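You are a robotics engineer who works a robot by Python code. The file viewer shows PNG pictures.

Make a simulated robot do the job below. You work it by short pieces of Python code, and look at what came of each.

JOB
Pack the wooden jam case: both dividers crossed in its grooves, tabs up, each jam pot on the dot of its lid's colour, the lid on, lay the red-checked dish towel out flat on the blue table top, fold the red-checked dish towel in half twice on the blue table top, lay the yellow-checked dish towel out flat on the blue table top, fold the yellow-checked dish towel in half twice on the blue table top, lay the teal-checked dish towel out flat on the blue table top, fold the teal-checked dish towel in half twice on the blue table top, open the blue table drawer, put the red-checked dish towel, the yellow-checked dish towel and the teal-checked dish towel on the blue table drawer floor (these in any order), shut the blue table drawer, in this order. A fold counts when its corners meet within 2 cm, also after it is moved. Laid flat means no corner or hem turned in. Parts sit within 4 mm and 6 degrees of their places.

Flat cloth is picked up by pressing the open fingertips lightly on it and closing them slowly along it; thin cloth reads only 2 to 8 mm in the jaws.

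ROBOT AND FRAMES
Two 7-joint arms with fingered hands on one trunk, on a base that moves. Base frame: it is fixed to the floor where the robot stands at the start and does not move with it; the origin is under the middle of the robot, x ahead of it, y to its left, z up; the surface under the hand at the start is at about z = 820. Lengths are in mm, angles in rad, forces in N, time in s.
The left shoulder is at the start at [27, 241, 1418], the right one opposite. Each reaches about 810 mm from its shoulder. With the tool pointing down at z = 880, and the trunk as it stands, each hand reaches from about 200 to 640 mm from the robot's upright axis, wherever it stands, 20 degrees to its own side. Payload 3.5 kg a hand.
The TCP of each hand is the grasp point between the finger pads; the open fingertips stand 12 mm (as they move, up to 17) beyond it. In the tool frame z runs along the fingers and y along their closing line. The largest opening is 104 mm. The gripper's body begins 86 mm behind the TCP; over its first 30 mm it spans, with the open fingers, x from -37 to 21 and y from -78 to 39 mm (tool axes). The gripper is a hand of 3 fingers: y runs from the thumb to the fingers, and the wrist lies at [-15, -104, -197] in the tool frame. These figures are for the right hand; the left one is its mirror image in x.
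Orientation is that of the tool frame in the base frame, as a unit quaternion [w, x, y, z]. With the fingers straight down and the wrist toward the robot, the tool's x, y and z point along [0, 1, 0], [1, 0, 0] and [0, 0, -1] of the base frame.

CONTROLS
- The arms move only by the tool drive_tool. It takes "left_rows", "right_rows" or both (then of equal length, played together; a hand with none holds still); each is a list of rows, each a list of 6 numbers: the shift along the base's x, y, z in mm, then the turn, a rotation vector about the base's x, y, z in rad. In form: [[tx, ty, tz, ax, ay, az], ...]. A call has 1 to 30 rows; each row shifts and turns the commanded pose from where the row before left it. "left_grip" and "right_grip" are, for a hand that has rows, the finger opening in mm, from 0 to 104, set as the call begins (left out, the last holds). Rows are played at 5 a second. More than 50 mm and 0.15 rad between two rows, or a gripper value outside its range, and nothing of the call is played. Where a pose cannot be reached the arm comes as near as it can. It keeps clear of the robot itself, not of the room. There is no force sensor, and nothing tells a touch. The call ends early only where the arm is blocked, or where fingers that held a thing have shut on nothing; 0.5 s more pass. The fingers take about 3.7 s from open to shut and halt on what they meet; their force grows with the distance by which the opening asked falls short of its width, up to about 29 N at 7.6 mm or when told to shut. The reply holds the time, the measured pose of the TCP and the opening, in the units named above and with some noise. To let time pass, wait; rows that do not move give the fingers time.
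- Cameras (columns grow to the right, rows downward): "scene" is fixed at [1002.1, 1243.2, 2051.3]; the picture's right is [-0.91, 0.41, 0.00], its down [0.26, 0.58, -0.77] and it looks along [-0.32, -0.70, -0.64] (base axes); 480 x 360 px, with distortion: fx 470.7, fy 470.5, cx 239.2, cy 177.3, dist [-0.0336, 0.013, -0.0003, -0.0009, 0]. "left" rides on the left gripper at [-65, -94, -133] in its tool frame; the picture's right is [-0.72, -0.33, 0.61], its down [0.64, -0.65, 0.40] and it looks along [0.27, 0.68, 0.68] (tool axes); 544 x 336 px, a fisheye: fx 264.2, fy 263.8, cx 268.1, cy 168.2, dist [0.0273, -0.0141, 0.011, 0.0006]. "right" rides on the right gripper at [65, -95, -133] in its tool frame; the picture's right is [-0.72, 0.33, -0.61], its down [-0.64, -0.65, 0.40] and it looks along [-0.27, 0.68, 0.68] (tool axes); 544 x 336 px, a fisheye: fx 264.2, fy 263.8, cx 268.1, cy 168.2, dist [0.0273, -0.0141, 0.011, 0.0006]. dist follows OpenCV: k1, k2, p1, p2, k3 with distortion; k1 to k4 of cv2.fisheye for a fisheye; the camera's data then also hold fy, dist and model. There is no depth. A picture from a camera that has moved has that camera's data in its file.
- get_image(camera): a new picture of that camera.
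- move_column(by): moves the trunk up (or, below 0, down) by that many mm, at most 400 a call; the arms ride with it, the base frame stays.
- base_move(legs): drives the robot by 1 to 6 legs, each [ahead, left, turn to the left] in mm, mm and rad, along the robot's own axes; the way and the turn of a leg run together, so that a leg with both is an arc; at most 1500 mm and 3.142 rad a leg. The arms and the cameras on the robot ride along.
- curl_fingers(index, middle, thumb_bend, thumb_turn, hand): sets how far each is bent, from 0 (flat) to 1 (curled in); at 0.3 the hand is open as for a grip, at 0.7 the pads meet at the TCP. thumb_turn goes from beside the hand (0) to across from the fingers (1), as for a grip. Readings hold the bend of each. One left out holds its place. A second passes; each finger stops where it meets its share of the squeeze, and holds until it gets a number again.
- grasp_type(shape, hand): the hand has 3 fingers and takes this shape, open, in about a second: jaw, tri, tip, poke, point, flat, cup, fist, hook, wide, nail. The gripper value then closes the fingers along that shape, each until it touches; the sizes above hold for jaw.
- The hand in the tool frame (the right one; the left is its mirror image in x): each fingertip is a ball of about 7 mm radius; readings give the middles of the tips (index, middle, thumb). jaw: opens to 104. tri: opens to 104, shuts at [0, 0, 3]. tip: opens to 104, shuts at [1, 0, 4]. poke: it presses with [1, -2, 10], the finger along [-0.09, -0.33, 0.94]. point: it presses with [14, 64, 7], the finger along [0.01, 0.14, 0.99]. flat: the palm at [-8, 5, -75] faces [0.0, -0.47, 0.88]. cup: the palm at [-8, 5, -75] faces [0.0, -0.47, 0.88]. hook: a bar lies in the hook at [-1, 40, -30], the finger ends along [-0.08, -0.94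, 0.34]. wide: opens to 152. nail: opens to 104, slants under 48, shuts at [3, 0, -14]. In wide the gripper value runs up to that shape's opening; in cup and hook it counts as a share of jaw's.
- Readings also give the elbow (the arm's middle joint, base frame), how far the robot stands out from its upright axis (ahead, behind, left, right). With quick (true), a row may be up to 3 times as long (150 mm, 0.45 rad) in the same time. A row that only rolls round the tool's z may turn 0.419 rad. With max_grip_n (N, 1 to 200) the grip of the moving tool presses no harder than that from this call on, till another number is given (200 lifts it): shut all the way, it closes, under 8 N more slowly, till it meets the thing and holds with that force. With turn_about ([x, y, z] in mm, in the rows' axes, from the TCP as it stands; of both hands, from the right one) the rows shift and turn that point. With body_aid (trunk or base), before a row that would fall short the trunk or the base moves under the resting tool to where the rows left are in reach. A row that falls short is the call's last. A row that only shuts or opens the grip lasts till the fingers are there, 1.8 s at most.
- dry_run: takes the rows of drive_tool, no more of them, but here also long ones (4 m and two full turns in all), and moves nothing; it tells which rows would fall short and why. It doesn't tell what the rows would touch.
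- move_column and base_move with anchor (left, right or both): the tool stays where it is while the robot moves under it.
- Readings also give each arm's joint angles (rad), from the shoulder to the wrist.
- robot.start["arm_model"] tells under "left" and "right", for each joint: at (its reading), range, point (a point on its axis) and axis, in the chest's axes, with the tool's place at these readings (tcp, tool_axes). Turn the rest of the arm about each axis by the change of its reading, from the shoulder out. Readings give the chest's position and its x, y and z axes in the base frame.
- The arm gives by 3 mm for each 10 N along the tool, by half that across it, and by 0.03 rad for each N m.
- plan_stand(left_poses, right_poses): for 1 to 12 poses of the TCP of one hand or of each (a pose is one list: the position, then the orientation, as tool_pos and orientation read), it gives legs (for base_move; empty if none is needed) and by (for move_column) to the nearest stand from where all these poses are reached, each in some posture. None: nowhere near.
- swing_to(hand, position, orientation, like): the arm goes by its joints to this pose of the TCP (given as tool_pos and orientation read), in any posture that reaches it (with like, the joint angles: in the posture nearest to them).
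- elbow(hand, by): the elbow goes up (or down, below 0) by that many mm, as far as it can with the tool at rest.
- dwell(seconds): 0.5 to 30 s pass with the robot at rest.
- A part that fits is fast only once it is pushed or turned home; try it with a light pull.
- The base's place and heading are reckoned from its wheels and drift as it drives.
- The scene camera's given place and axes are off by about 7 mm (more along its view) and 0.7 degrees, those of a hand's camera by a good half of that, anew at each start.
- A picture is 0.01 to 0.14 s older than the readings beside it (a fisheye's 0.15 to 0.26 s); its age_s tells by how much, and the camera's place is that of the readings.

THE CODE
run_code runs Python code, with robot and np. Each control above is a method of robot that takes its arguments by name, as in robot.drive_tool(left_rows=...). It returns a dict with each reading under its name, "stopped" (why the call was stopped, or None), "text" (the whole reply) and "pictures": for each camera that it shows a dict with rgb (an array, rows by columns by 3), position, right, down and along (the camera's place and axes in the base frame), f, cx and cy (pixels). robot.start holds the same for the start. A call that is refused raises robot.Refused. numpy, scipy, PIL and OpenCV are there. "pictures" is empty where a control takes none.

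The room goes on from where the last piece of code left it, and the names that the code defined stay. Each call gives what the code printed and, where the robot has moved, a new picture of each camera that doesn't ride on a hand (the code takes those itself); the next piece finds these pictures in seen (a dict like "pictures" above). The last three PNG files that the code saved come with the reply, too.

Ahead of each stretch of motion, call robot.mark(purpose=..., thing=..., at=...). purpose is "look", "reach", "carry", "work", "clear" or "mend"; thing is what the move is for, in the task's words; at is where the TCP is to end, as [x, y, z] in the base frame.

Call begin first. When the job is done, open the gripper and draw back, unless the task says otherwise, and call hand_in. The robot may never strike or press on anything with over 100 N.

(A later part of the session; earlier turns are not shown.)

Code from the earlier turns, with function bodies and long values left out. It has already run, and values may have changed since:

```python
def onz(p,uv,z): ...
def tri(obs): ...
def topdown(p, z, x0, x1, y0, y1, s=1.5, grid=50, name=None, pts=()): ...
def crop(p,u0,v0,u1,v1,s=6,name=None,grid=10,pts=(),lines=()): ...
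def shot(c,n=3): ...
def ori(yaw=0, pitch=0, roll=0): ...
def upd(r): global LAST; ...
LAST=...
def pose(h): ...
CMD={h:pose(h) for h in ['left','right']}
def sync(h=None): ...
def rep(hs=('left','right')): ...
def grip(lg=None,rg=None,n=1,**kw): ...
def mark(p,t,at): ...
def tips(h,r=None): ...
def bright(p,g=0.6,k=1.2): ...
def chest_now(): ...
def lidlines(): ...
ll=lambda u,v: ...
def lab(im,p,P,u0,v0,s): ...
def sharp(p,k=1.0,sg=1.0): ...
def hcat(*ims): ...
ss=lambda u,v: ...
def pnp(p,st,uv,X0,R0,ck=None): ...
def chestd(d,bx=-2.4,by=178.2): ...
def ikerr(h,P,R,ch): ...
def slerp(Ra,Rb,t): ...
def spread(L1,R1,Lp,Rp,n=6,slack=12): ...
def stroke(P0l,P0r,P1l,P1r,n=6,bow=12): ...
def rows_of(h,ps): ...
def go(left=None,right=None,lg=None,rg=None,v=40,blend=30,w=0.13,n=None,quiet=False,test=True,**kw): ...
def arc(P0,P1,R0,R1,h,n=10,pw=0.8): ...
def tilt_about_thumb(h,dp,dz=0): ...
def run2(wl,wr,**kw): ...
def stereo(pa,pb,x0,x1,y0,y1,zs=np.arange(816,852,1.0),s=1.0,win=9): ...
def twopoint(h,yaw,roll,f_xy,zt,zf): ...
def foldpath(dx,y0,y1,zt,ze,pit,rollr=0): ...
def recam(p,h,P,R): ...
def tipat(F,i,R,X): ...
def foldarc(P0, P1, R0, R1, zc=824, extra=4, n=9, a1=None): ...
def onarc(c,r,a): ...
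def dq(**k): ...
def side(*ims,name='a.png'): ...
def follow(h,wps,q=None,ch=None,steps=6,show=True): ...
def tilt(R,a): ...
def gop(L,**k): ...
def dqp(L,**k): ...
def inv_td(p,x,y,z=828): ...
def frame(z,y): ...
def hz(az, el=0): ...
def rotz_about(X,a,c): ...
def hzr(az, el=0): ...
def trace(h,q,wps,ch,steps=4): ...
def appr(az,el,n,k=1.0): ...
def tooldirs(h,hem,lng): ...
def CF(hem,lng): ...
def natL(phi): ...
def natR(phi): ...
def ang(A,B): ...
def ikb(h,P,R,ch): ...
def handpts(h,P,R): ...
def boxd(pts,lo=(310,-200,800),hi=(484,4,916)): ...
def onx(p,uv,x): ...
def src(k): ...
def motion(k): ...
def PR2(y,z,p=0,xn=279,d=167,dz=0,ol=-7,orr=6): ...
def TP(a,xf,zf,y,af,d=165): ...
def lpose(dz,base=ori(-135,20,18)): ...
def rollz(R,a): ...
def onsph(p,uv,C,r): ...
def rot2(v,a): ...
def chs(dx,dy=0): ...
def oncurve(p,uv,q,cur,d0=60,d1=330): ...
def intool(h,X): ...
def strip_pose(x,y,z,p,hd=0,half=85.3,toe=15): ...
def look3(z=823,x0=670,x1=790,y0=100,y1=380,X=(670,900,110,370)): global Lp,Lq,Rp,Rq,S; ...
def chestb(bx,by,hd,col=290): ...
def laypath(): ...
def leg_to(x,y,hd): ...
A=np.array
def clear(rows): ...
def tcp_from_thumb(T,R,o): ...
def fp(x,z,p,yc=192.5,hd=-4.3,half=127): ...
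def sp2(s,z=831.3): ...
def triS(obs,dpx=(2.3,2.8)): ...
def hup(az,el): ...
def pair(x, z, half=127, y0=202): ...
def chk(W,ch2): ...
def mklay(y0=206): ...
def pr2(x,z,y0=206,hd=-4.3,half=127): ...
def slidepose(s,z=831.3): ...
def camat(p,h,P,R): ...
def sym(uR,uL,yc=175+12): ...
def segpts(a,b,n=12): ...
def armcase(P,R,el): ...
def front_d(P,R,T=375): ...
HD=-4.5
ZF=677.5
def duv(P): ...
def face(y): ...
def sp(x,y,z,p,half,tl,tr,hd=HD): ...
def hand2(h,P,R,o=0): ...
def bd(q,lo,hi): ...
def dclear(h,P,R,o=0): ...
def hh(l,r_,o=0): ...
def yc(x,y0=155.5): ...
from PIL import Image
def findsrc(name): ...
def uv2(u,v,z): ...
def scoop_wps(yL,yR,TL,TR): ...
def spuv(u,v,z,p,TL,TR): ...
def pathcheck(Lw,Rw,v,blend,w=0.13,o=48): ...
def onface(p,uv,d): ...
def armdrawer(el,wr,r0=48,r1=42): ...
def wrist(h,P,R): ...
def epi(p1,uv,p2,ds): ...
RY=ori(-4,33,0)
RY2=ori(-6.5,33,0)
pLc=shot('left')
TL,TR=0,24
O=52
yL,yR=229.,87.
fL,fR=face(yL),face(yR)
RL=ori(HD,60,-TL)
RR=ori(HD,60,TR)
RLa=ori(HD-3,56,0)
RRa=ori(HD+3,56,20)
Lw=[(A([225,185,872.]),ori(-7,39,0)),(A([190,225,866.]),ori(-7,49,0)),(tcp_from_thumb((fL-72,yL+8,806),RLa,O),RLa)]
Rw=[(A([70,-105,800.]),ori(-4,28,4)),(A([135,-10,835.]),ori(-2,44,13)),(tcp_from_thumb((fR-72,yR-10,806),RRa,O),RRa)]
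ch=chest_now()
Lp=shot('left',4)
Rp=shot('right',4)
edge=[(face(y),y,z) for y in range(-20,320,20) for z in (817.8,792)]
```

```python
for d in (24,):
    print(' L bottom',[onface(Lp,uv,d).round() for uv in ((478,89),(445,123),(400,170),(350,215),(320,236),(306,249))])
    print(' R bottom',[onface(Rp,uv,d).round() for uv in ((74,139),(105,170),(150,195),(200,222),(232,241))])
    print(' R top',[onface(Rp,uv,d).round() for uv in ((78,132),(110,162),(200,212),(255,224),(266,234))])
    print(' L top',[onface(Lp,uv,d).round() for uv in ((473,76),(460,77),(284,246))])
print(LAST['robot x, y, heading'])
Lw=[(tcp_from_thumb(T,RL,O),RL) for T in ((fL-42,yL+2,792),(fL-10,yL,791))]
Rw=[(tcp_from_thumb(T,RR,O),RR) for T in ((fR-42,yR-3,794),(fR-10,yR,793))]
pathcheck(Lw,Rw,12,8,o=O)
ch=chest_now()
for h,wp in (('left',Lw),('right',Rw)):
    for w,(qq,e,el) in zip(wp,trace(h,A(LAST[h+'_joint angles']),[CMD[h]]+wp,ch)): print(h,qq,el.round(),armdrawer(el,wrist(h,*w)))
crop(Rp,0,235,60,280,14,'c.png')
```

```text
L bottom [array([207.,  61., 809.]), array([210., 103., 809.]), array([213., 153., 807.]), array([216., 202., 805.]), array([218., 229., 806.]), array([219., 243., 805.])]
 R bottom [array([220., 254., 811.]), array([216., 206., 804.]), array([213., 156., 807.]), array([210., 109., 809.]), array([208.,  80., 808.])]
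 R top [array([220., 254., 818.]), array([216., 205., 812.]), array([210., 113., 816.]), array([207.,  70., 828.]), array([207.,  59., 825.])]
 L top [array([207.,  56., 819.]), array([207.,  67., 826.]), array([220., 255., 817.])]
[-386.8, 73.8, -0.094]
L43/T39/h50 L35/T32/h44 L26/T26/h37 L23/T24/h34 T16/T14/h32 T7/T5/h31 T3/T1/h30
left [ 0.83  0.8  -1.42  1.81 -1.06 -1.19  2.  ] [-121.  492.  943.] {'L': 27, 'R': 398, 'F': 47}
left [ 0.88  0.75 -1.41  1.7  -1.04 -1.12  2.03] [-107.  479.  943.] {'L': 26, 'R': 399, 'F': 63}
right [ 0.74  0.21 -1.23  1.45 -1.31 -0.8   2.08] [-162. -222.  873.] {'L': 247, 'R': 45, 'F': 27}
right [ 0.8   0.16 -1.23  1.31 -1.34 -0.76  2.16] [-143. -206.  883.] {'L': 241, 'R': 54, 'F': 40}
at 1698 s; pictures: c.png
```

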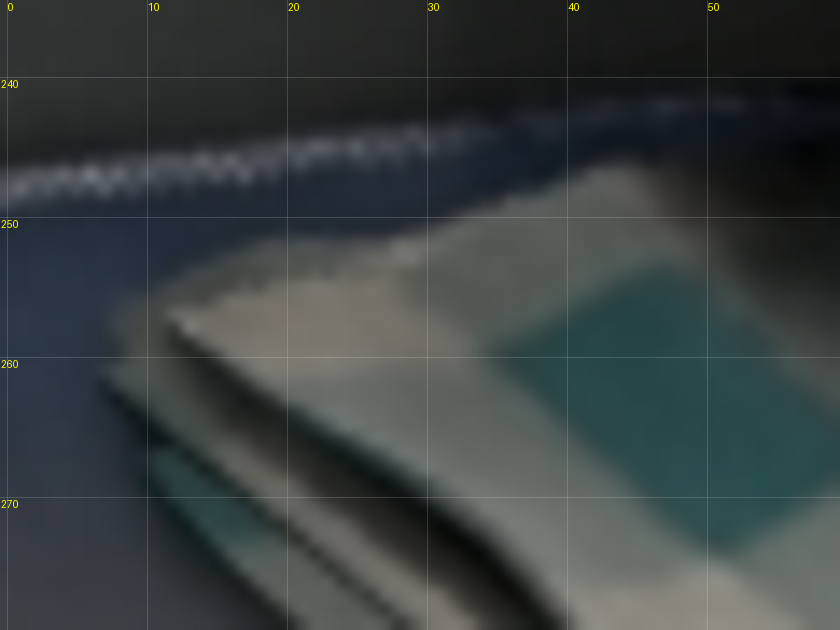

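```python
sync()
Lw=[(tcp_from_thumb(T,RL,O),RL) for T in ((fL-44,yL+2,791),(fL-10,yL,790))]
Rw=[(tcp_from_thumb(T,RR,O),RR) for T in ((fR-44,yR-3,793),(fR-10,yR,792))]
mark('reach','yellow-checked dish towel',[fL-4,yL,838])
go(left=Lw,right=Rw,v=12,blend=8)
Lp0=shot('left',2);Rp0=shot('right',2)
Lw=[(tcp_from_thumb(T,RL,O),RL) for T in ((fL-10,yL,798),(fL-11,yL,819),(fL-9,yL,825),(fL-5.5,yL,827.5))]
Rw=[(tcp_from_thumb(T,RR,O),RR) for T in ((fR-10,yR,799),(fR-11,yR,819),(fR-9,yR,825),(fR-6,yR,827.5))]
Lb=bright(Lp0,0.55,1.0); Rb=bright(Rp0,0.55,1.0)
side(crop(Lb,220,140,400,320,4,None),crop(Rb,140,140,320,320,4,None),name='a.png')
side(crop(Lb,400,10,540,170,5,None),crop(Rb,10,70,150,230,5,None),name='b.png')
print(tips('left').round(1),tips('right').round(1))
```

```text
t 1699.8 rows 7 stopped None
left [246.4 227.4 821.9] [-4.9 60.   0.1] w 51.9 err [ 0.1 -0.5  1. ] [ 0.1 -0.  -0.3] q [0.88, 0.75, -1.41, 1.7, -1.04, -1.12, 2.03] elb [-107.0, 480.0, 943.0]
right [236.9  83.4 822.2] [-4.1 60.2 23.6] w 50.6 err [-0.1 -1.2 -0.6] [-0.2 -0.2  0. ] q [0.79, 0.15, -1.21, 1.3, -1.36, -0.75, 2.16] elb [-145.0, -206.0, 880.0]
[[266.  220.2 848.5]
 [266.8 236.6 848.6]
 [232.  228.8 790.9]] [[254.8  89.9 850.2]
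 [259.1  72.8 846.9]
 [223.1  84.9 791.1]]
at 1700 s; pictures: scene, a.png, b.png
```

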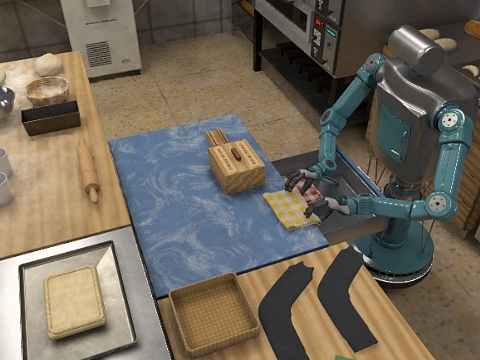

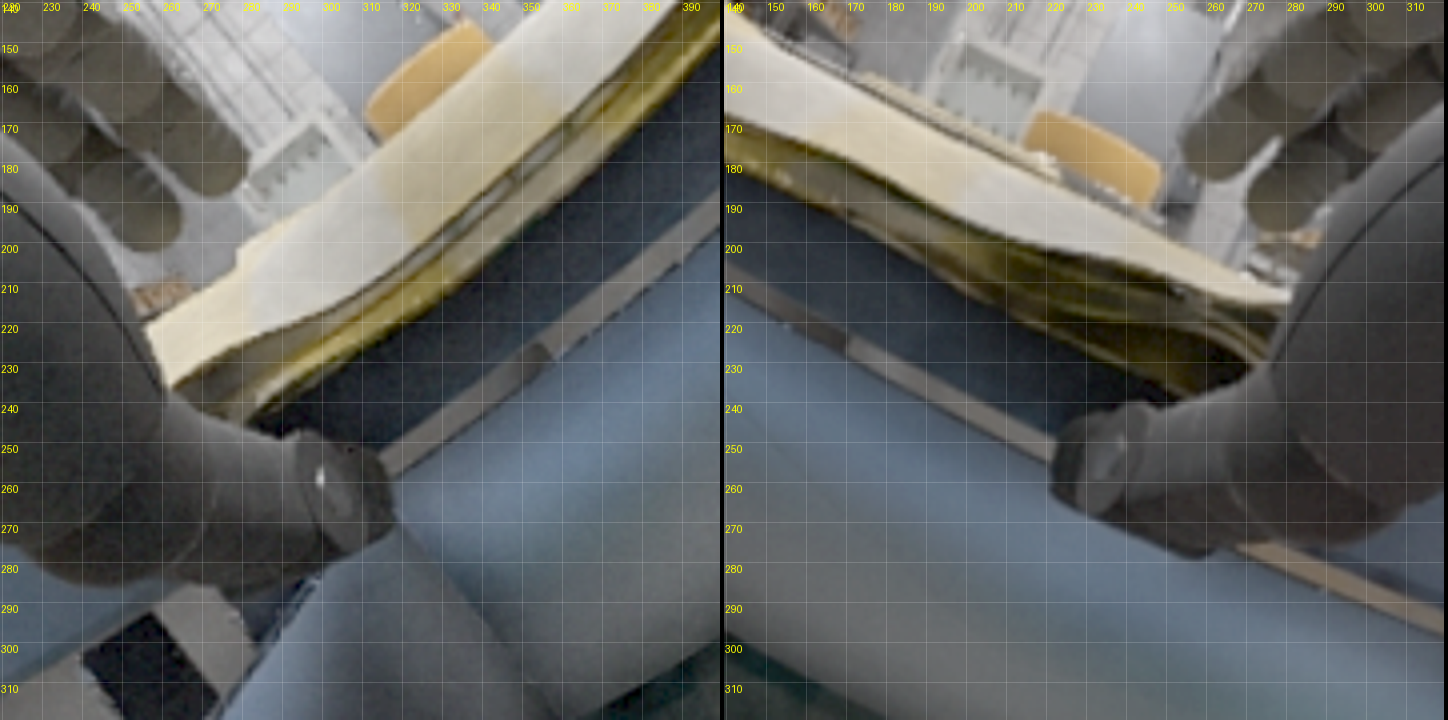

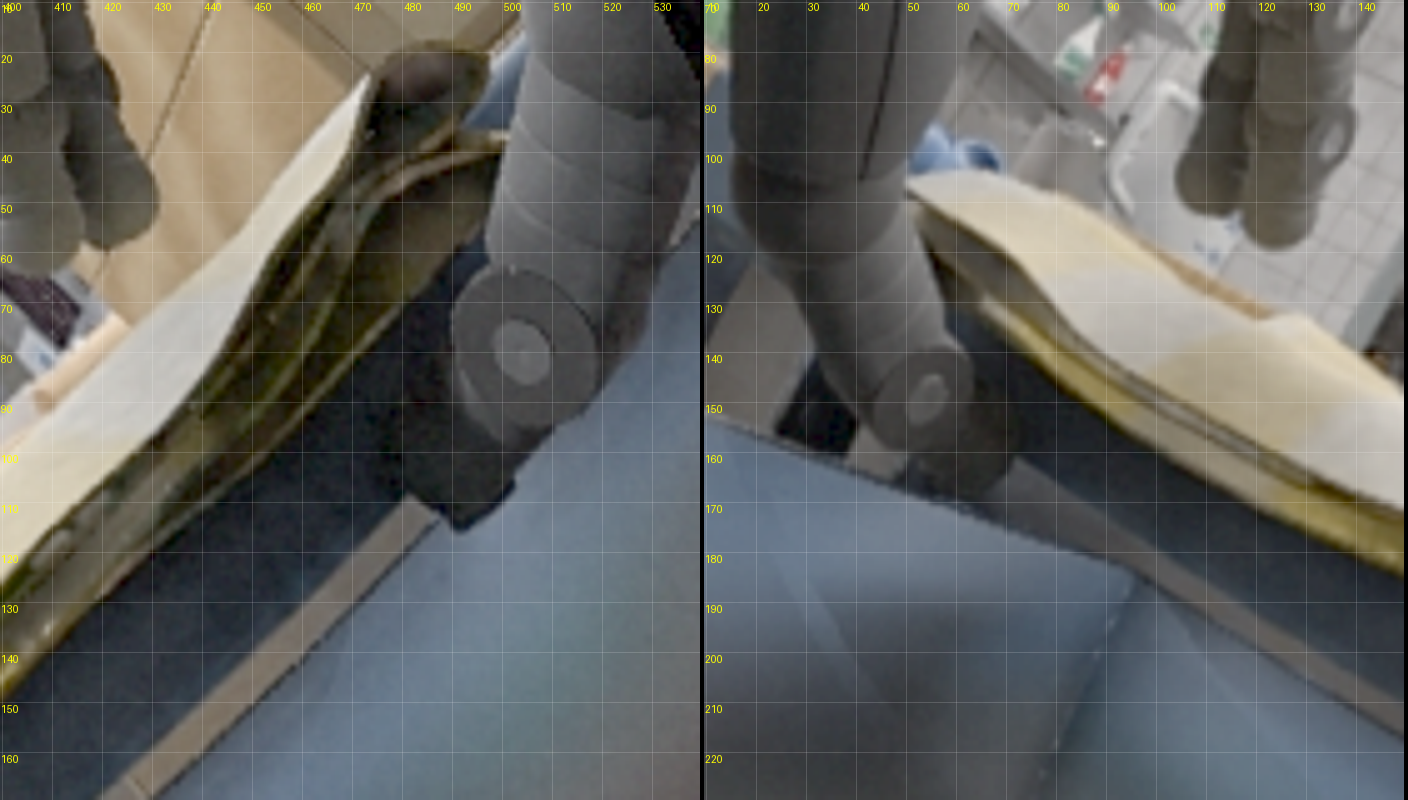

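```python
yR=91.; fR=face(yR)
Lw=[(tcp_from_thumb(T,RL,O),RL) for T in ((fL-10,yL,797),(fL-11,yL,819),(fL-9,yL,825),(fL-5.5,yL,827))]
Rw=[(tcp_from_thumb(T,RR,O),RR) for T in ((fR-10,yR,798),(fR-11,yR,819),(fR-9,yR,825),(fR-6,yR,828))]
go(left=Lw,right=Rw,v=6,blend=2)
print(tips('left').round(1),tips('right').round(1))
Lp=shot('left');Rp=shot('right')
Lb=bright(Lp,0.5,1.0); Rb=bright(Rp,0.5,1.0)
side(crop(Lb,220,160,400,320,4,None),crop(Rb,140,160,320,320,4,None),name='a.png')
side(crop(Lb,410,10,540,160,5,None),crop(Rb,10,80,150,230,5,None),name='b.png')
```

```text
t 1702.1 rows 9 stopped None
left [250.5 227.2 858.6] [-4.7 60.  -0. ] w 52.1 err [-0.3 -0.7  0.7] [-0.  -0.  -0.2] q [0.94, 0.8, -1.39, 1.8, -0.95, -1.12, 1.94] elb [-102.0, 490.0, 959.0]
right [240.1  88.1 858.1] [-4.  59.9 23.6] w 54.6 err [-1.2 -0.5 -0.7] [-0.2  0.1  0.1] q [0.82, 0.17, -1.18, 1.42, -1.21, -0.74, 1.99] elb [-138.0, -211.0, 887.0]
[[270.2 220.1 885.2]
 [270.9 236.5 885.3]
 [236.1 228.5 827.6]] [[258.2  94.6 886.1]
 [262.5  77.5 882.7]
 [223.5  90.4 823.5]]
at 1702 s; pictures: scene, a.png, b.png
```

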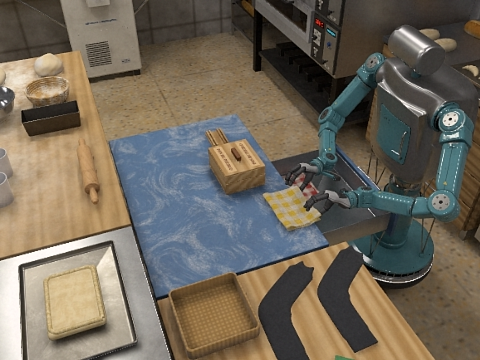

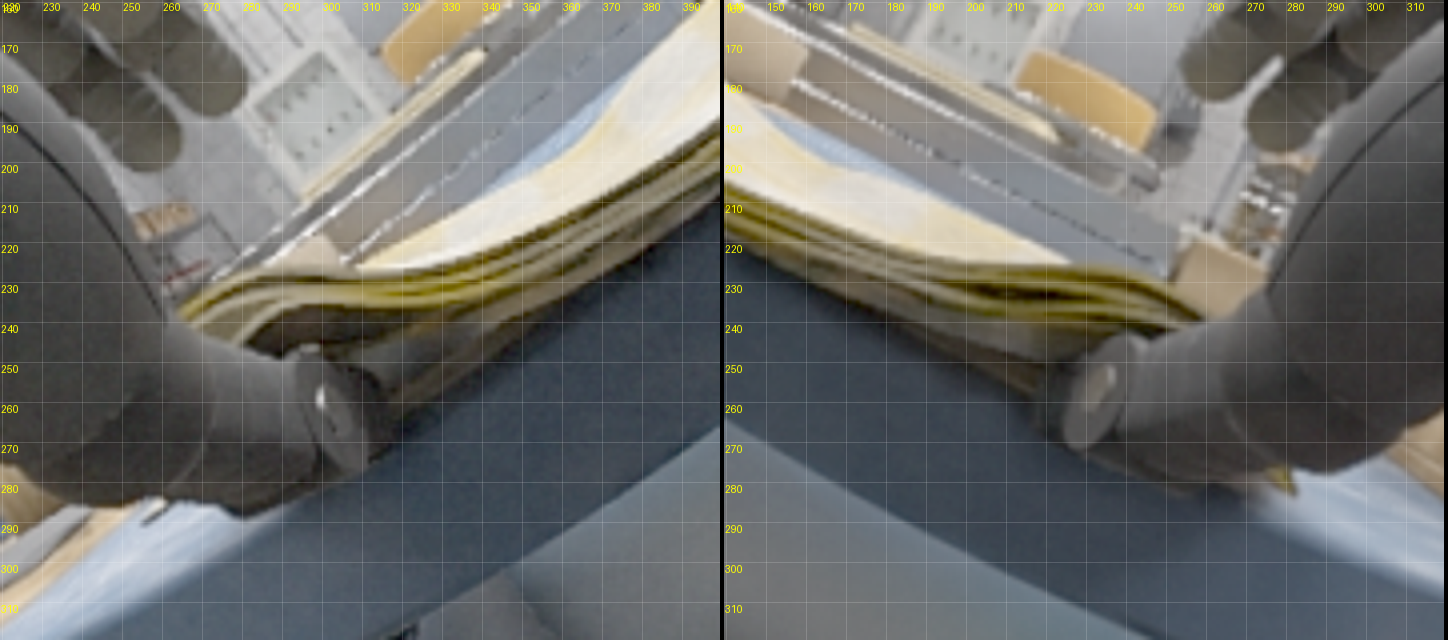

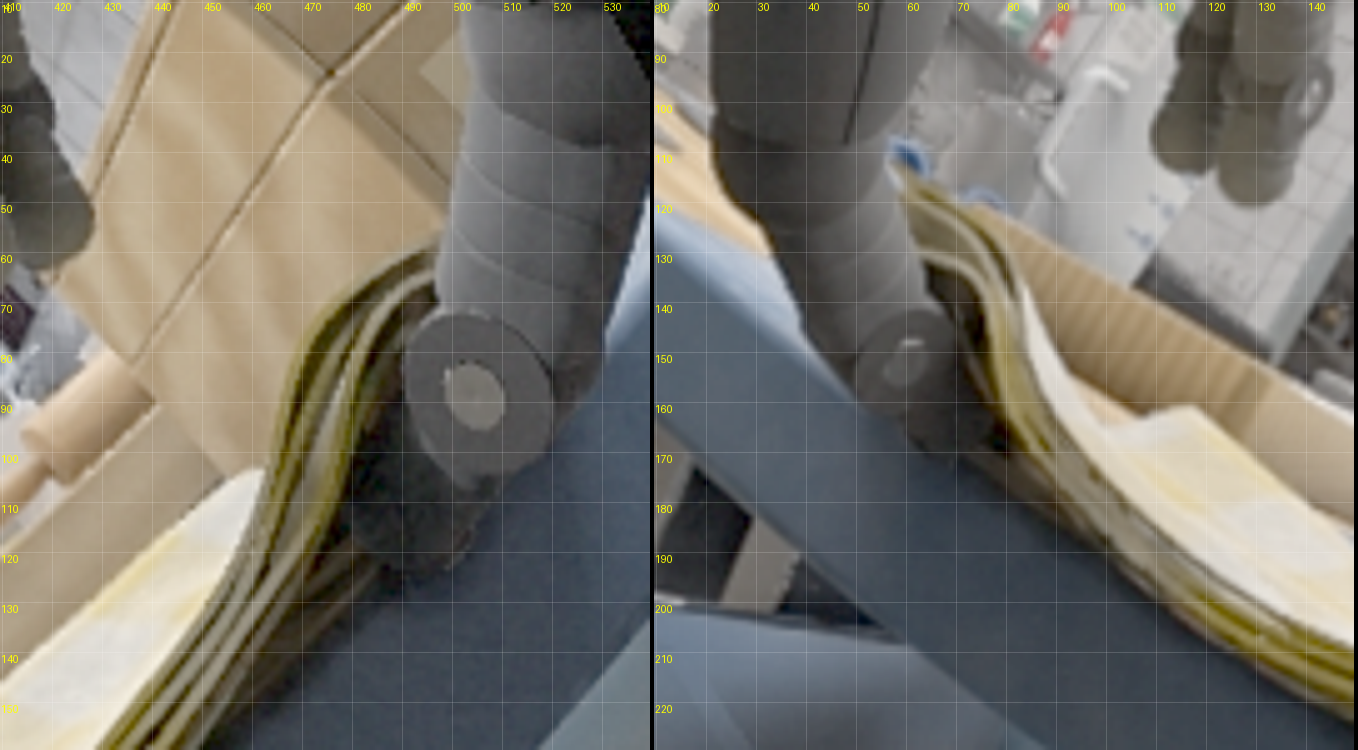

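```python
go(left=[(A([fL-3.5,yL,838.5]),RL)],right=[(A([fR-5.5,yR,838.5]),RR)],lg=0,rg=0,n=9,max_grip_n=16)
grip(lg=0,rg=0,n=1)
rep(); print(tips('left').round(1),tips('right').round(1))
Lp=shot('left');Rp=shot('right');S=shot('scene',6)
Lb=bright(Lp,0.5,1.0); Rb=bright(Rp,0.5,1.0)
side(crop(Lb,220,140,400,280,4,None),crop(Rb,140,140,320,280,4,None),name='a.png')
side(crop(Lb,400,10,520,150,6,None),crop(Rb,30,70,150,210,6,None),name='b.png')
crop(S,255,165,345,245,10,'c.png')
```

```text
t 1704.4 rows 9 stopped None
left [238.5 228.6 838. ] [-4.7 60.  -0. ] w 0.0 err [ 0.1 -0.4 -0.5] [-0.  -0.  -0.2] q [0.89, 0.79, -1.4, 1.78, -1.01, -1.13, 1.98] elb [-110.0, 489.0, 950.0]
right [228.3  90.  837.7] [-4.1 60.2 23.6] w 19.1 err [ 1.  -1.  -0.8] [-0.2 -0.2  0. ] q [0.78, 0.16, -1.2, 1.39, -1.29, -0.76, 2.06] elb [-148.0, -209.0, 880.0]
t 1705.2 stopped None [('left', 0.0, [238.6, 228.5, 838.3]), ('right', 1.9, [228.4, 89.9, 838.2])]
left [238.6 228.5 838.3] [-4.7 60.  -0. ] w 0.0 err [ 0.2 -0.5 -0.2] [-0.  -0.  -0.2] q [0.89, 0.79, -1.4, 1.78, -1.01, -1.13, 1.98] elb [-109.0, 489.0, 950.0]
right [228.4  89.9 838.2] [-4.1 60.2 23.6] w 1.9 err [ 1.1 -1.1 -0.3] [-0.2 -0.2  0. ] q [0.78, 0.16, -1.2, 1.39, -1.29, -0.76, 2.06] elb [-148.0, -209.0, 880.0]
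[[243.5 224.8 839.7]
 [246.  238.8 841. ]
 [236.4 227.9 827.1]] [[226.5  97.  835.9]
 [234.9  80.9 833.5]
 [219.9  92.  818.9]]
at 1706 s; pictures: scene, a.png, b.png, c.png
```

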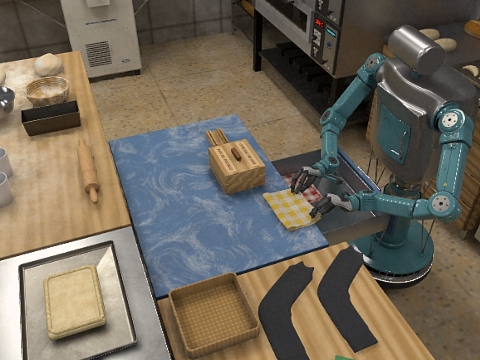

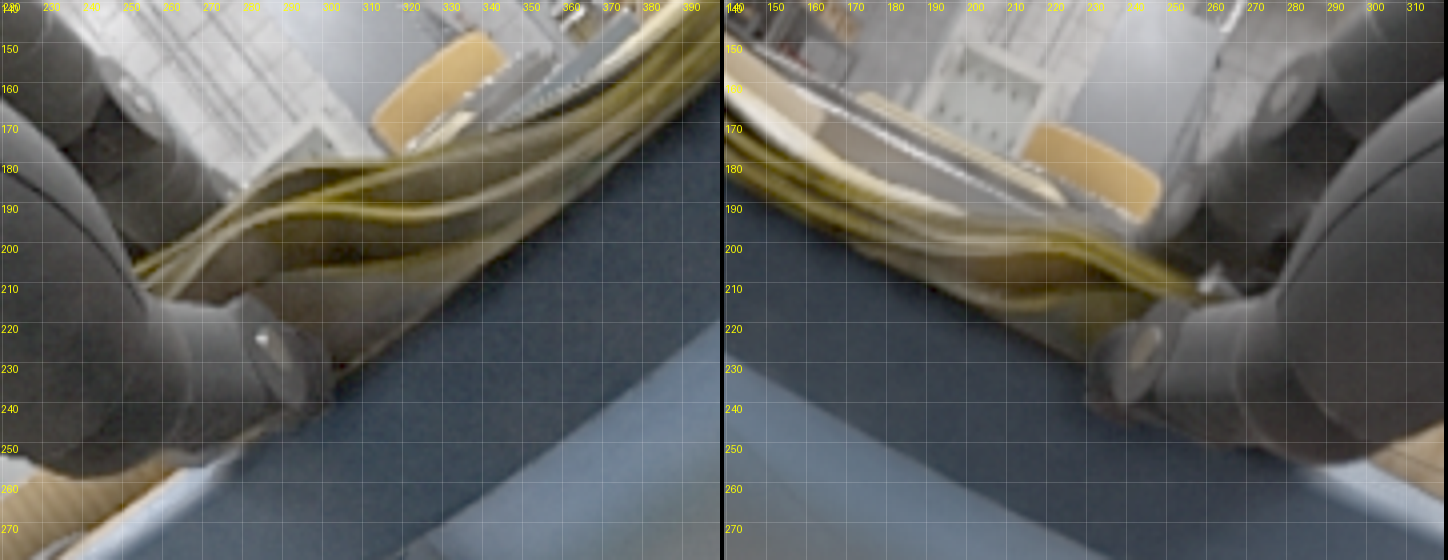

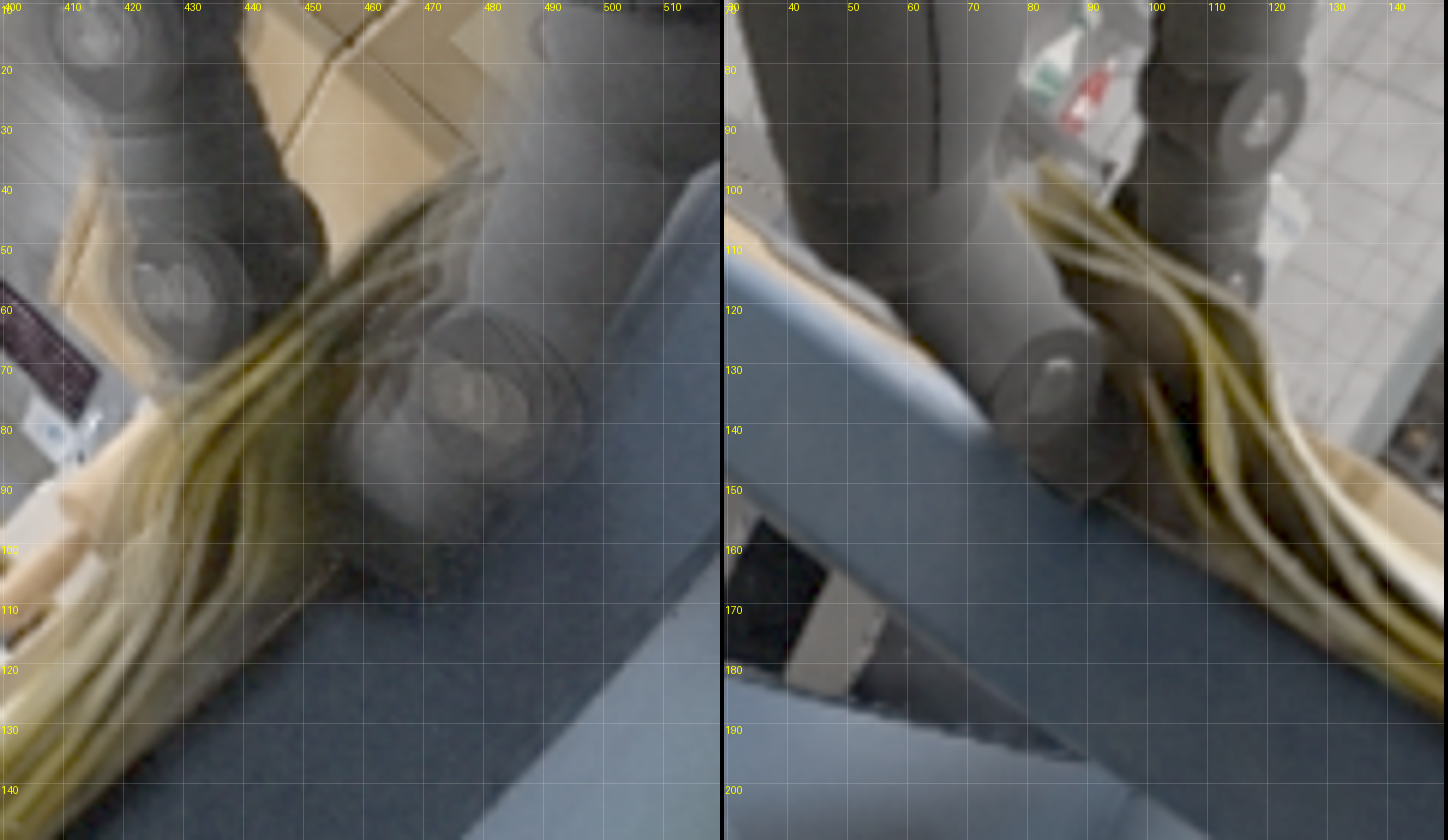

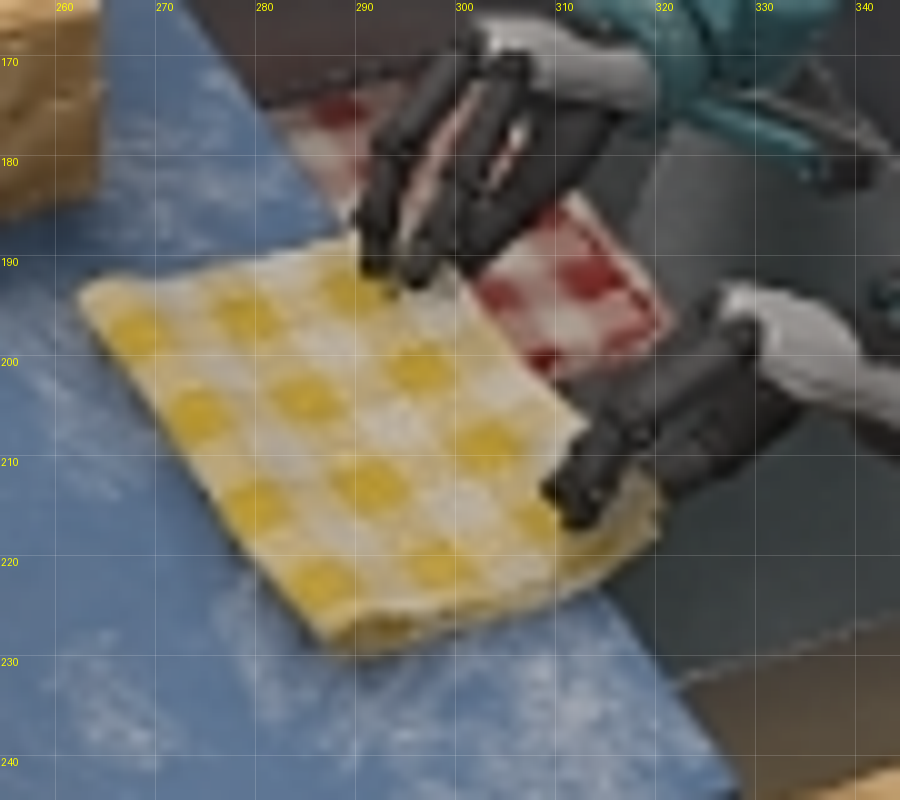

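```python
Lp=shot('left');Rp=shot('right')
r=robot.get_image(camera='right'); upd(r)
rep(); print(tips('left').round(1),tips('right').round(1),LAST['right_bend'],LAST['left_bend'])
Lb=bright(Lp,0.5,1.0); Rb=bright(Rp,0.5,1.0)
side(crop(Rb,180,160,300,260,7,None),crop(Lb,400,20,520,130,7,None),name='a.png')
```

```text
left [238.6 228.5 838.3] [-4.7 60.  -0. ] w 0.0 err [ 0.2 -0.5 -0.2] [-0.  -0.  -0.2] q [0.89, 0.79, -1.4, 1.78, -1.01, -1.13, 1.98] elb [-109.0, 489.0, 950.0]
right [228.4  89.9 838.2] [-4.1 60.2 23.6] w 1.9 err [ 1.1 -1.1 -0.3] [-0.2 -0.2  0. ] q [0.78, 0.16, -1.2, 1.39, -1.29, -0.76, 2.06] elb [-148.0, -209.0, 880.0]
[[243.5 224.8 839.7]
 [246.  238.8 841. ]
 [236.4 227.9 827.1]] [[226.5  97.  835.9]
 [234.9  80.9 833.5]
 [219.9  92.  818.9]] [0.72, 0.72, 0.62, 1.0] [0.69, 0.7, 0.7, 1.0]
at 1706 s; pictures: a.png
```

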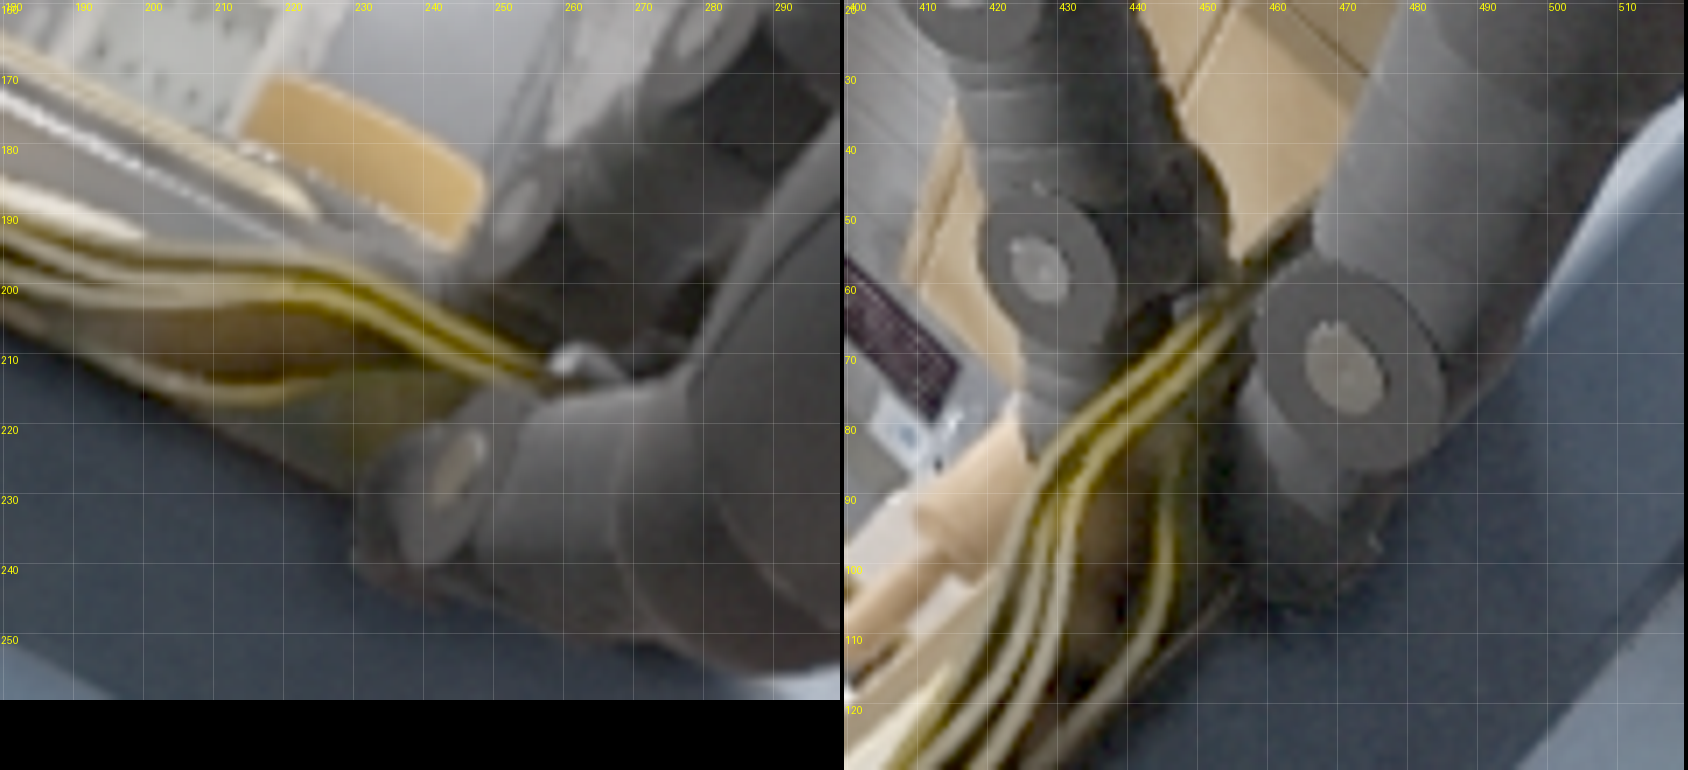

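```python
HF=69.5; VY=-117
W=[spuv(324,-111,853,56,TL,TR),spuv(311,-113,896,40,TL,TR),spuv(292,-116,950,26,TL,TR),spuv(272,VY,952,22,TL,TR)]
pathcheck([w[0] for w in W],[w[1] for w in W],13,10,0.1,o=0)
W2=[spuv(252,VY,890,22,TL,TR),spuv(249,VY,822,23,TL,TR),spuv(246,VY,802,23,TL,TR),spuv(216,VY,783,21,TL,TR),spuv(187,VY,752,17,TL,TR),spuv(158,VY,720,13,TL,TR),spuv(148,VY,705,12,TL,TR),spuv(135,VY,724,11,TL,TR),spuv(120,VY,750,10,TL,TR)]
ch=chest_now()
for h,i in (('left',0),('right',1)):
    wp=[w[i] for w in W+W2]
    for w,(qq,e,el) in list(zip(wp,trace(h,A(LAST[h+'_joint angles']),[CMD[h]]+wp,ch)))[3:]: print(h,qq,round(e,1),el.round(),armdrawer(el,wrist(h,*w))['F'],dclear(h,*w,10))
allW=W+W2
print(dq(left=[w[0] for w in allW],right=[w[1] for w in allW],v=30))
```

```text
T12/T12/h26 T25/T25/h26 T38/T38/h26 T51/T52/h26 T65/T65/h26 T78/T78/h26 T91/T92/h26 T105/T104/h26 T118/T116/h26 T129/T126/h26 T134/T130/h26 T136/T132/h26
left [ 1.36  0.94 -1.23  2.27  0.41 -1.42  1.29] 0.0 [ -71.  519. 1056.] 260 {'L': 176, 'R': 421, 'F': 268, 'T': 136, 'fl': 260}
left [ 1.22  0.96 -1.31  2.3   0.2  -1.36  1.38] 0.0 [ -88.  524. 1030.] 211 {'L': 117, 'R': 386, 'F': 204, 'T': 92, 'fl': 198}
left [ 1.07  0.94 -1.4   2.2  -0.03 -1.26  1.48] 0.0 [-101.  520. 1000.] 152 {'L': 59, 'R': 354, 'F': 144, 'T': 64, 'fl': 130}
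left [ 1.03  0.93 -1.42  2.16 -0.09 -1.23  1.51] 0.0 [-105.  518.  992.] 133 {'L': 44, 'R': 347, 'F': 127, 'T': 64, 'fl': 110}
left [ 0.98  0.95 -1.45  2.21 -0.14 -1.27  1.55] 0.0 [-116.  523.  986.] 112 {'L': 33, 'R': 343, 'F': 98, 'T': 93, 'fl': 91}
left [ 0.92  0.95 -1.48  2.22 -0.16 -1.27  1.57] 0.0 [-125.  524.  978.] 88 {'L': 27, 'R': 337, 'F': 67, 'T': 116, 'fl': 61}
left [ 0.86  0.94 -1.52  2.2  -0.17 -1.26  1.6 ] 0.0 [-134.  524.  969.] 64 {'L': 24, 'R': 333, 'F': 36, 'T': 143, 'fl': 30}
left [ 0.83  0.94 -1.53  2.18 -0.2  -1.25  1.62] 0.0 [-137.  522.  964.] 51 {'L': 23, 'R': 331, 'F': 20, 'T': 155, 'fl': 15}
left [ 0.85  0.97 -1.53  2.27 -0.16 -1.31  1.59] 0.0 [-139.  529.  972.] 73 {'L': 24, 'R': 334, 'F': 34, 'T': 164, 'fl': 34}
left [ 0.87  1.   -1.51  2.39 -0.11 -1.39  1.57] 0.0 [-141.  536.  981.] 101 {'L': 27, 'R': 341, 'F': 43, 'T': 177, 'fl': 60}
right [ 1.09  0.21 -1.04  1.96  0.12 -1.4   1.3 ] 0.0 [ -81. -230.  949.] 128 {'L': 249, 'R': 310, 'F': 266, 'T': 132, 'fl': 260}
right [ 0.96  0.25 -1.13  1.97 -0.03 -1.31  1.37] 0.0 [-110. -239.  918.] 95 {'L': 211, 'R': 259, 'F': 201, 'T': 88, 'fl': 198}
right [ 0.85  0.27 -1.19  1.86 -0.19 -1.14  1.45] 0.0 [-137. -243.  895.] 72 {'L': 181, 'R': 206, 'F': 135, 'T': 62, 'fl': 130}
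right [ 0.81  0.27 -1.21  1.83 -0.24 -1.09  1.48] 0.0 [-145. -242.  889.] 64 {'L': 176, 'R': 193, 'F': 116, 'T': 61, 'fl': 110}
right [ 0.75  0.29 -1.24  1.87 -0.28 -1.12  1.5 ] 0.0 [-162. -245.  878.] 54 {'L': 173, 'R': 184, 'F': 92, 'T': 88, 'fl': 91}
right [ 0.69  0.3  -1.26  1.88 -0.29 -1.13  1.53] 0.0 [-179. -246.  869.] 44 {'L': 172, 'R': 173, 'F': 66, 'T': 113, 'fl': 61}
right [ 0.63  0.3  -1.29  1.86 -0.3  -1.12  1.56] 0.0 [-195. -246.  860.] 35 {'L': 172, 'R': 161, 'F': 40, 'T': 142, 'fl': 30}
right [ 0.6   0.3  -1.3   1.84 -0.32 -1.1   1.58] 0.0 [-203. -245.  857.] 27 {'L': 170, 'R': 156, 'F': 26, 'T': 155, 'fl': 15}
right [ 0.6   0.31 -1.3   1.93 -0.29 -1.18  1.55] 0.0 [-203. -248.  857.] 40 {'L': 172, 'R': 166, 'F': 33, 'T': 163, 'fl': 34}
right [ 0.6   0.31 -1.3   2.04 -0.26 -1.29  1.52] 0.0 [-202. -248.  858.] 47 {'L': 172, 'R': 182, 'F': 40, 'T': 175, 'fl': 60}
every row is in reach
at 1706 s; pictures: scene
```

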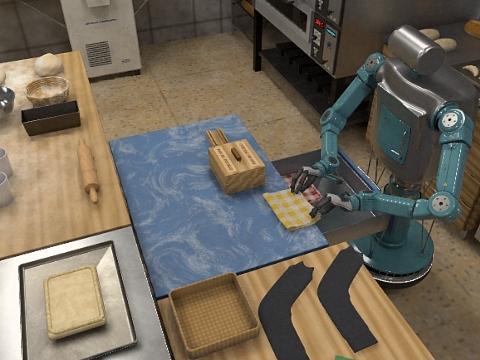

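```python
mark('carry','yellow-checked dish towel',spuv(148,VY,705,12,TL,TR)[0][0])
gop(W,v=13,blend=10,w=0.1)
Lp=shot('left',2);Rp=shot('right',2);S=shot('scene',4)
crop(bright(Lp,0.7,1.05),220,0,544,336,3,'a.png'); crop(bright(Rp,0.7,1.05),0,0,324,336,3,'b.png')
crop(S,270,140,400,260,8,'c.png')
```

```text
t 1708.9 rows 12 stopped None
left [181.6 225.7 951.8] [-4.7 22.   0. ] w 0.0 err [ 0.2 -0.6 -0.2] [ 0.   0.  -0.2] q [1.34, 0.94, -1.2, 2.27, 0.41, -1.42, 1.27] elb [-72.0, 518.0, 1052.0]
right [171.2  87.3 951.4] [-4.3 22.4 23.9] w 0.0 err [ 0.7 -0.4 -0.6] [-0.1 -0.4  0.2] q [1.05, 0.19, -1.0, 1.96, 0.1, -1.4, 1.25] elb [-87.0, -224.0, 940.0]
at 1710 s; pictures: scene, a.png, b.png, c.png
```

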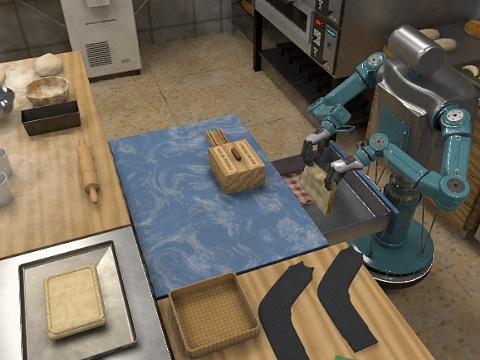

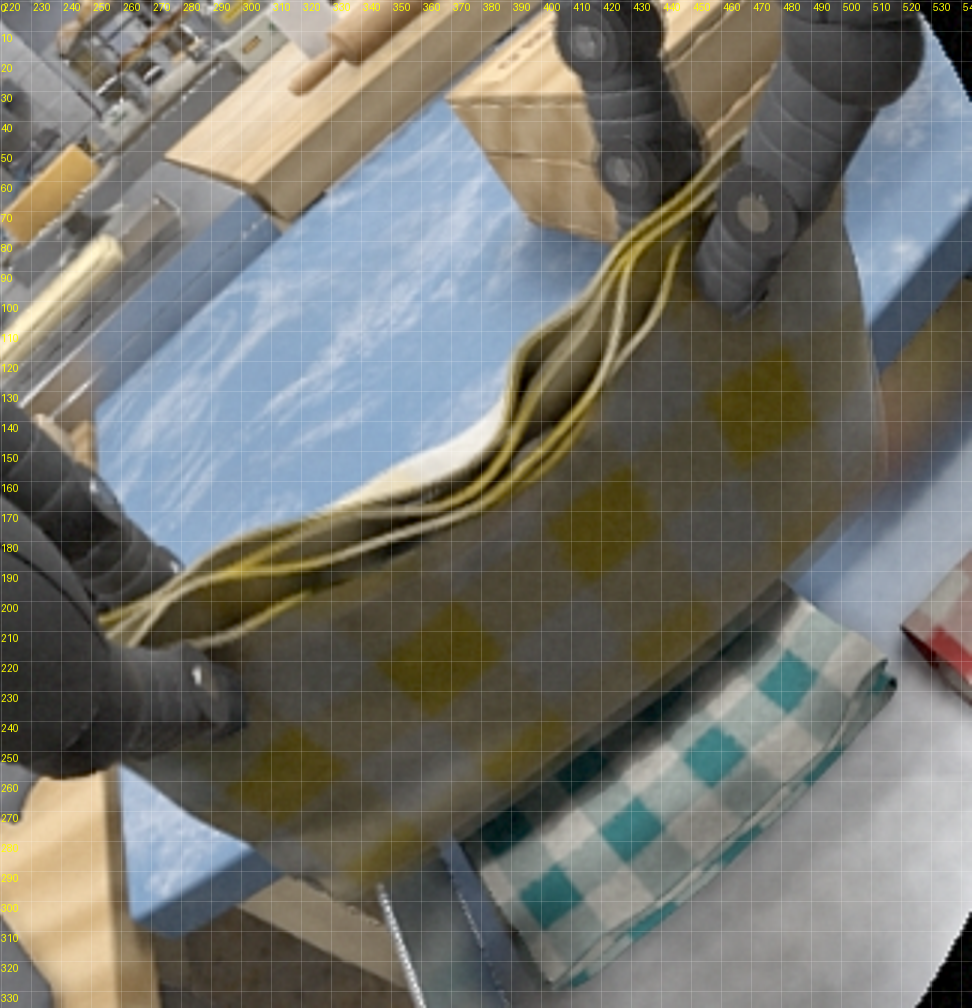

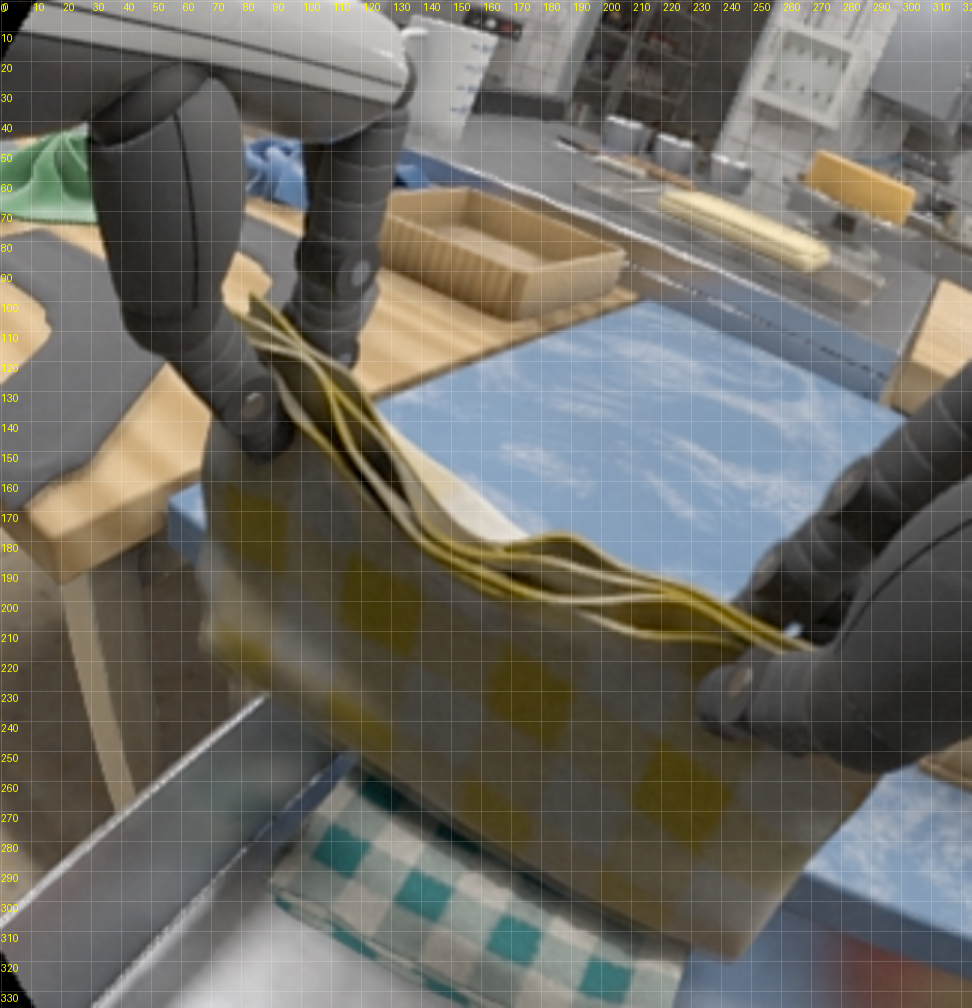

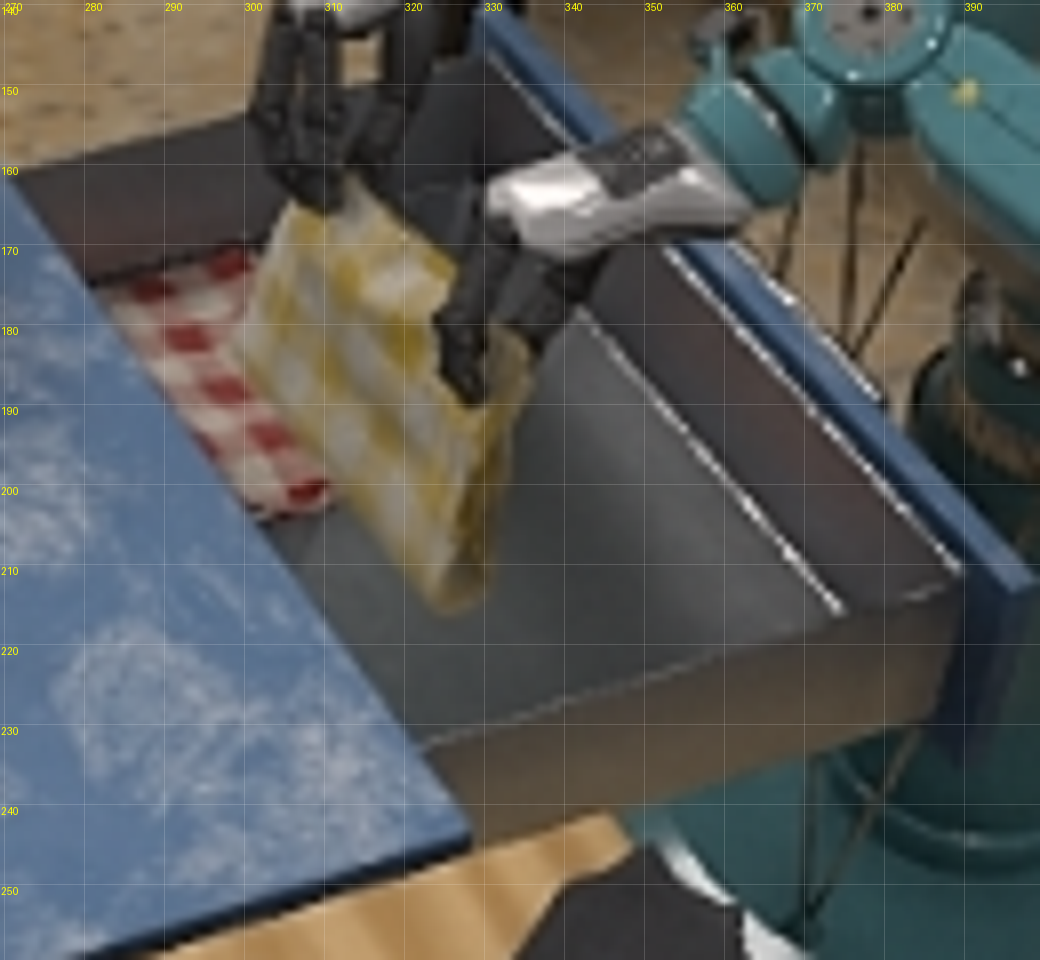

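```python
for nm,ul,ur in (('yel br',(512,158),(244,320)),('yel bl',(336,300),(68,214)),('teal corner',(401,329),(90,300))):
    X,e=tri([(Lp,ul),(Rp,ur)]); print(nm,X.round(),np.round(e,1).ravel(),duv(X).round())
print('teal near',[duv(onz(Lp,uv,680)).round() for uv in ((409,329),(462,287),(515,229))],'red left',duv(onz(Lp,(517,209),690)).round(),duv(onz(Lp,(543,233),681)).round())
print('left wall',duv(onz(Lp,(386,334),ZF)).round(),duv(onz(Rp,(60,309),ZF)).round(),duv(onz(Rp,(40,267),768)).round())
a=crop(Lp,375,295,430,336,14,None,grid=10); b=crop(Rp,75,275,130,320,14,None,grid=10); side(a,b,name='c.png')
```

```text
yel br [171.  51. 829.] [ 1.   1.1  0.6 -1.3] [[ 276. -223.  829.]]
yel bl [174. 252. 853.] [ 0.8  1.3  0.7 -1. ] [[262. -23. 853.]]
teal corner [207. 263. 626.] [ 0.9  1.6  1.  -1.4] [[295.  -9. 626.]]
teal near [array([[271., -32., 680.]]), array([[ 278., -119.,  680.]]), array([[ 290., -222.,  680.]])] red left [[ 304. -241.  690.]] [[ 256. -243.  681.]]
left wall [[283.   1. 677.]] [[231.  -6. 677.]] [[229.   7. 768.]]
at 1710 s; pictures: c.png
```

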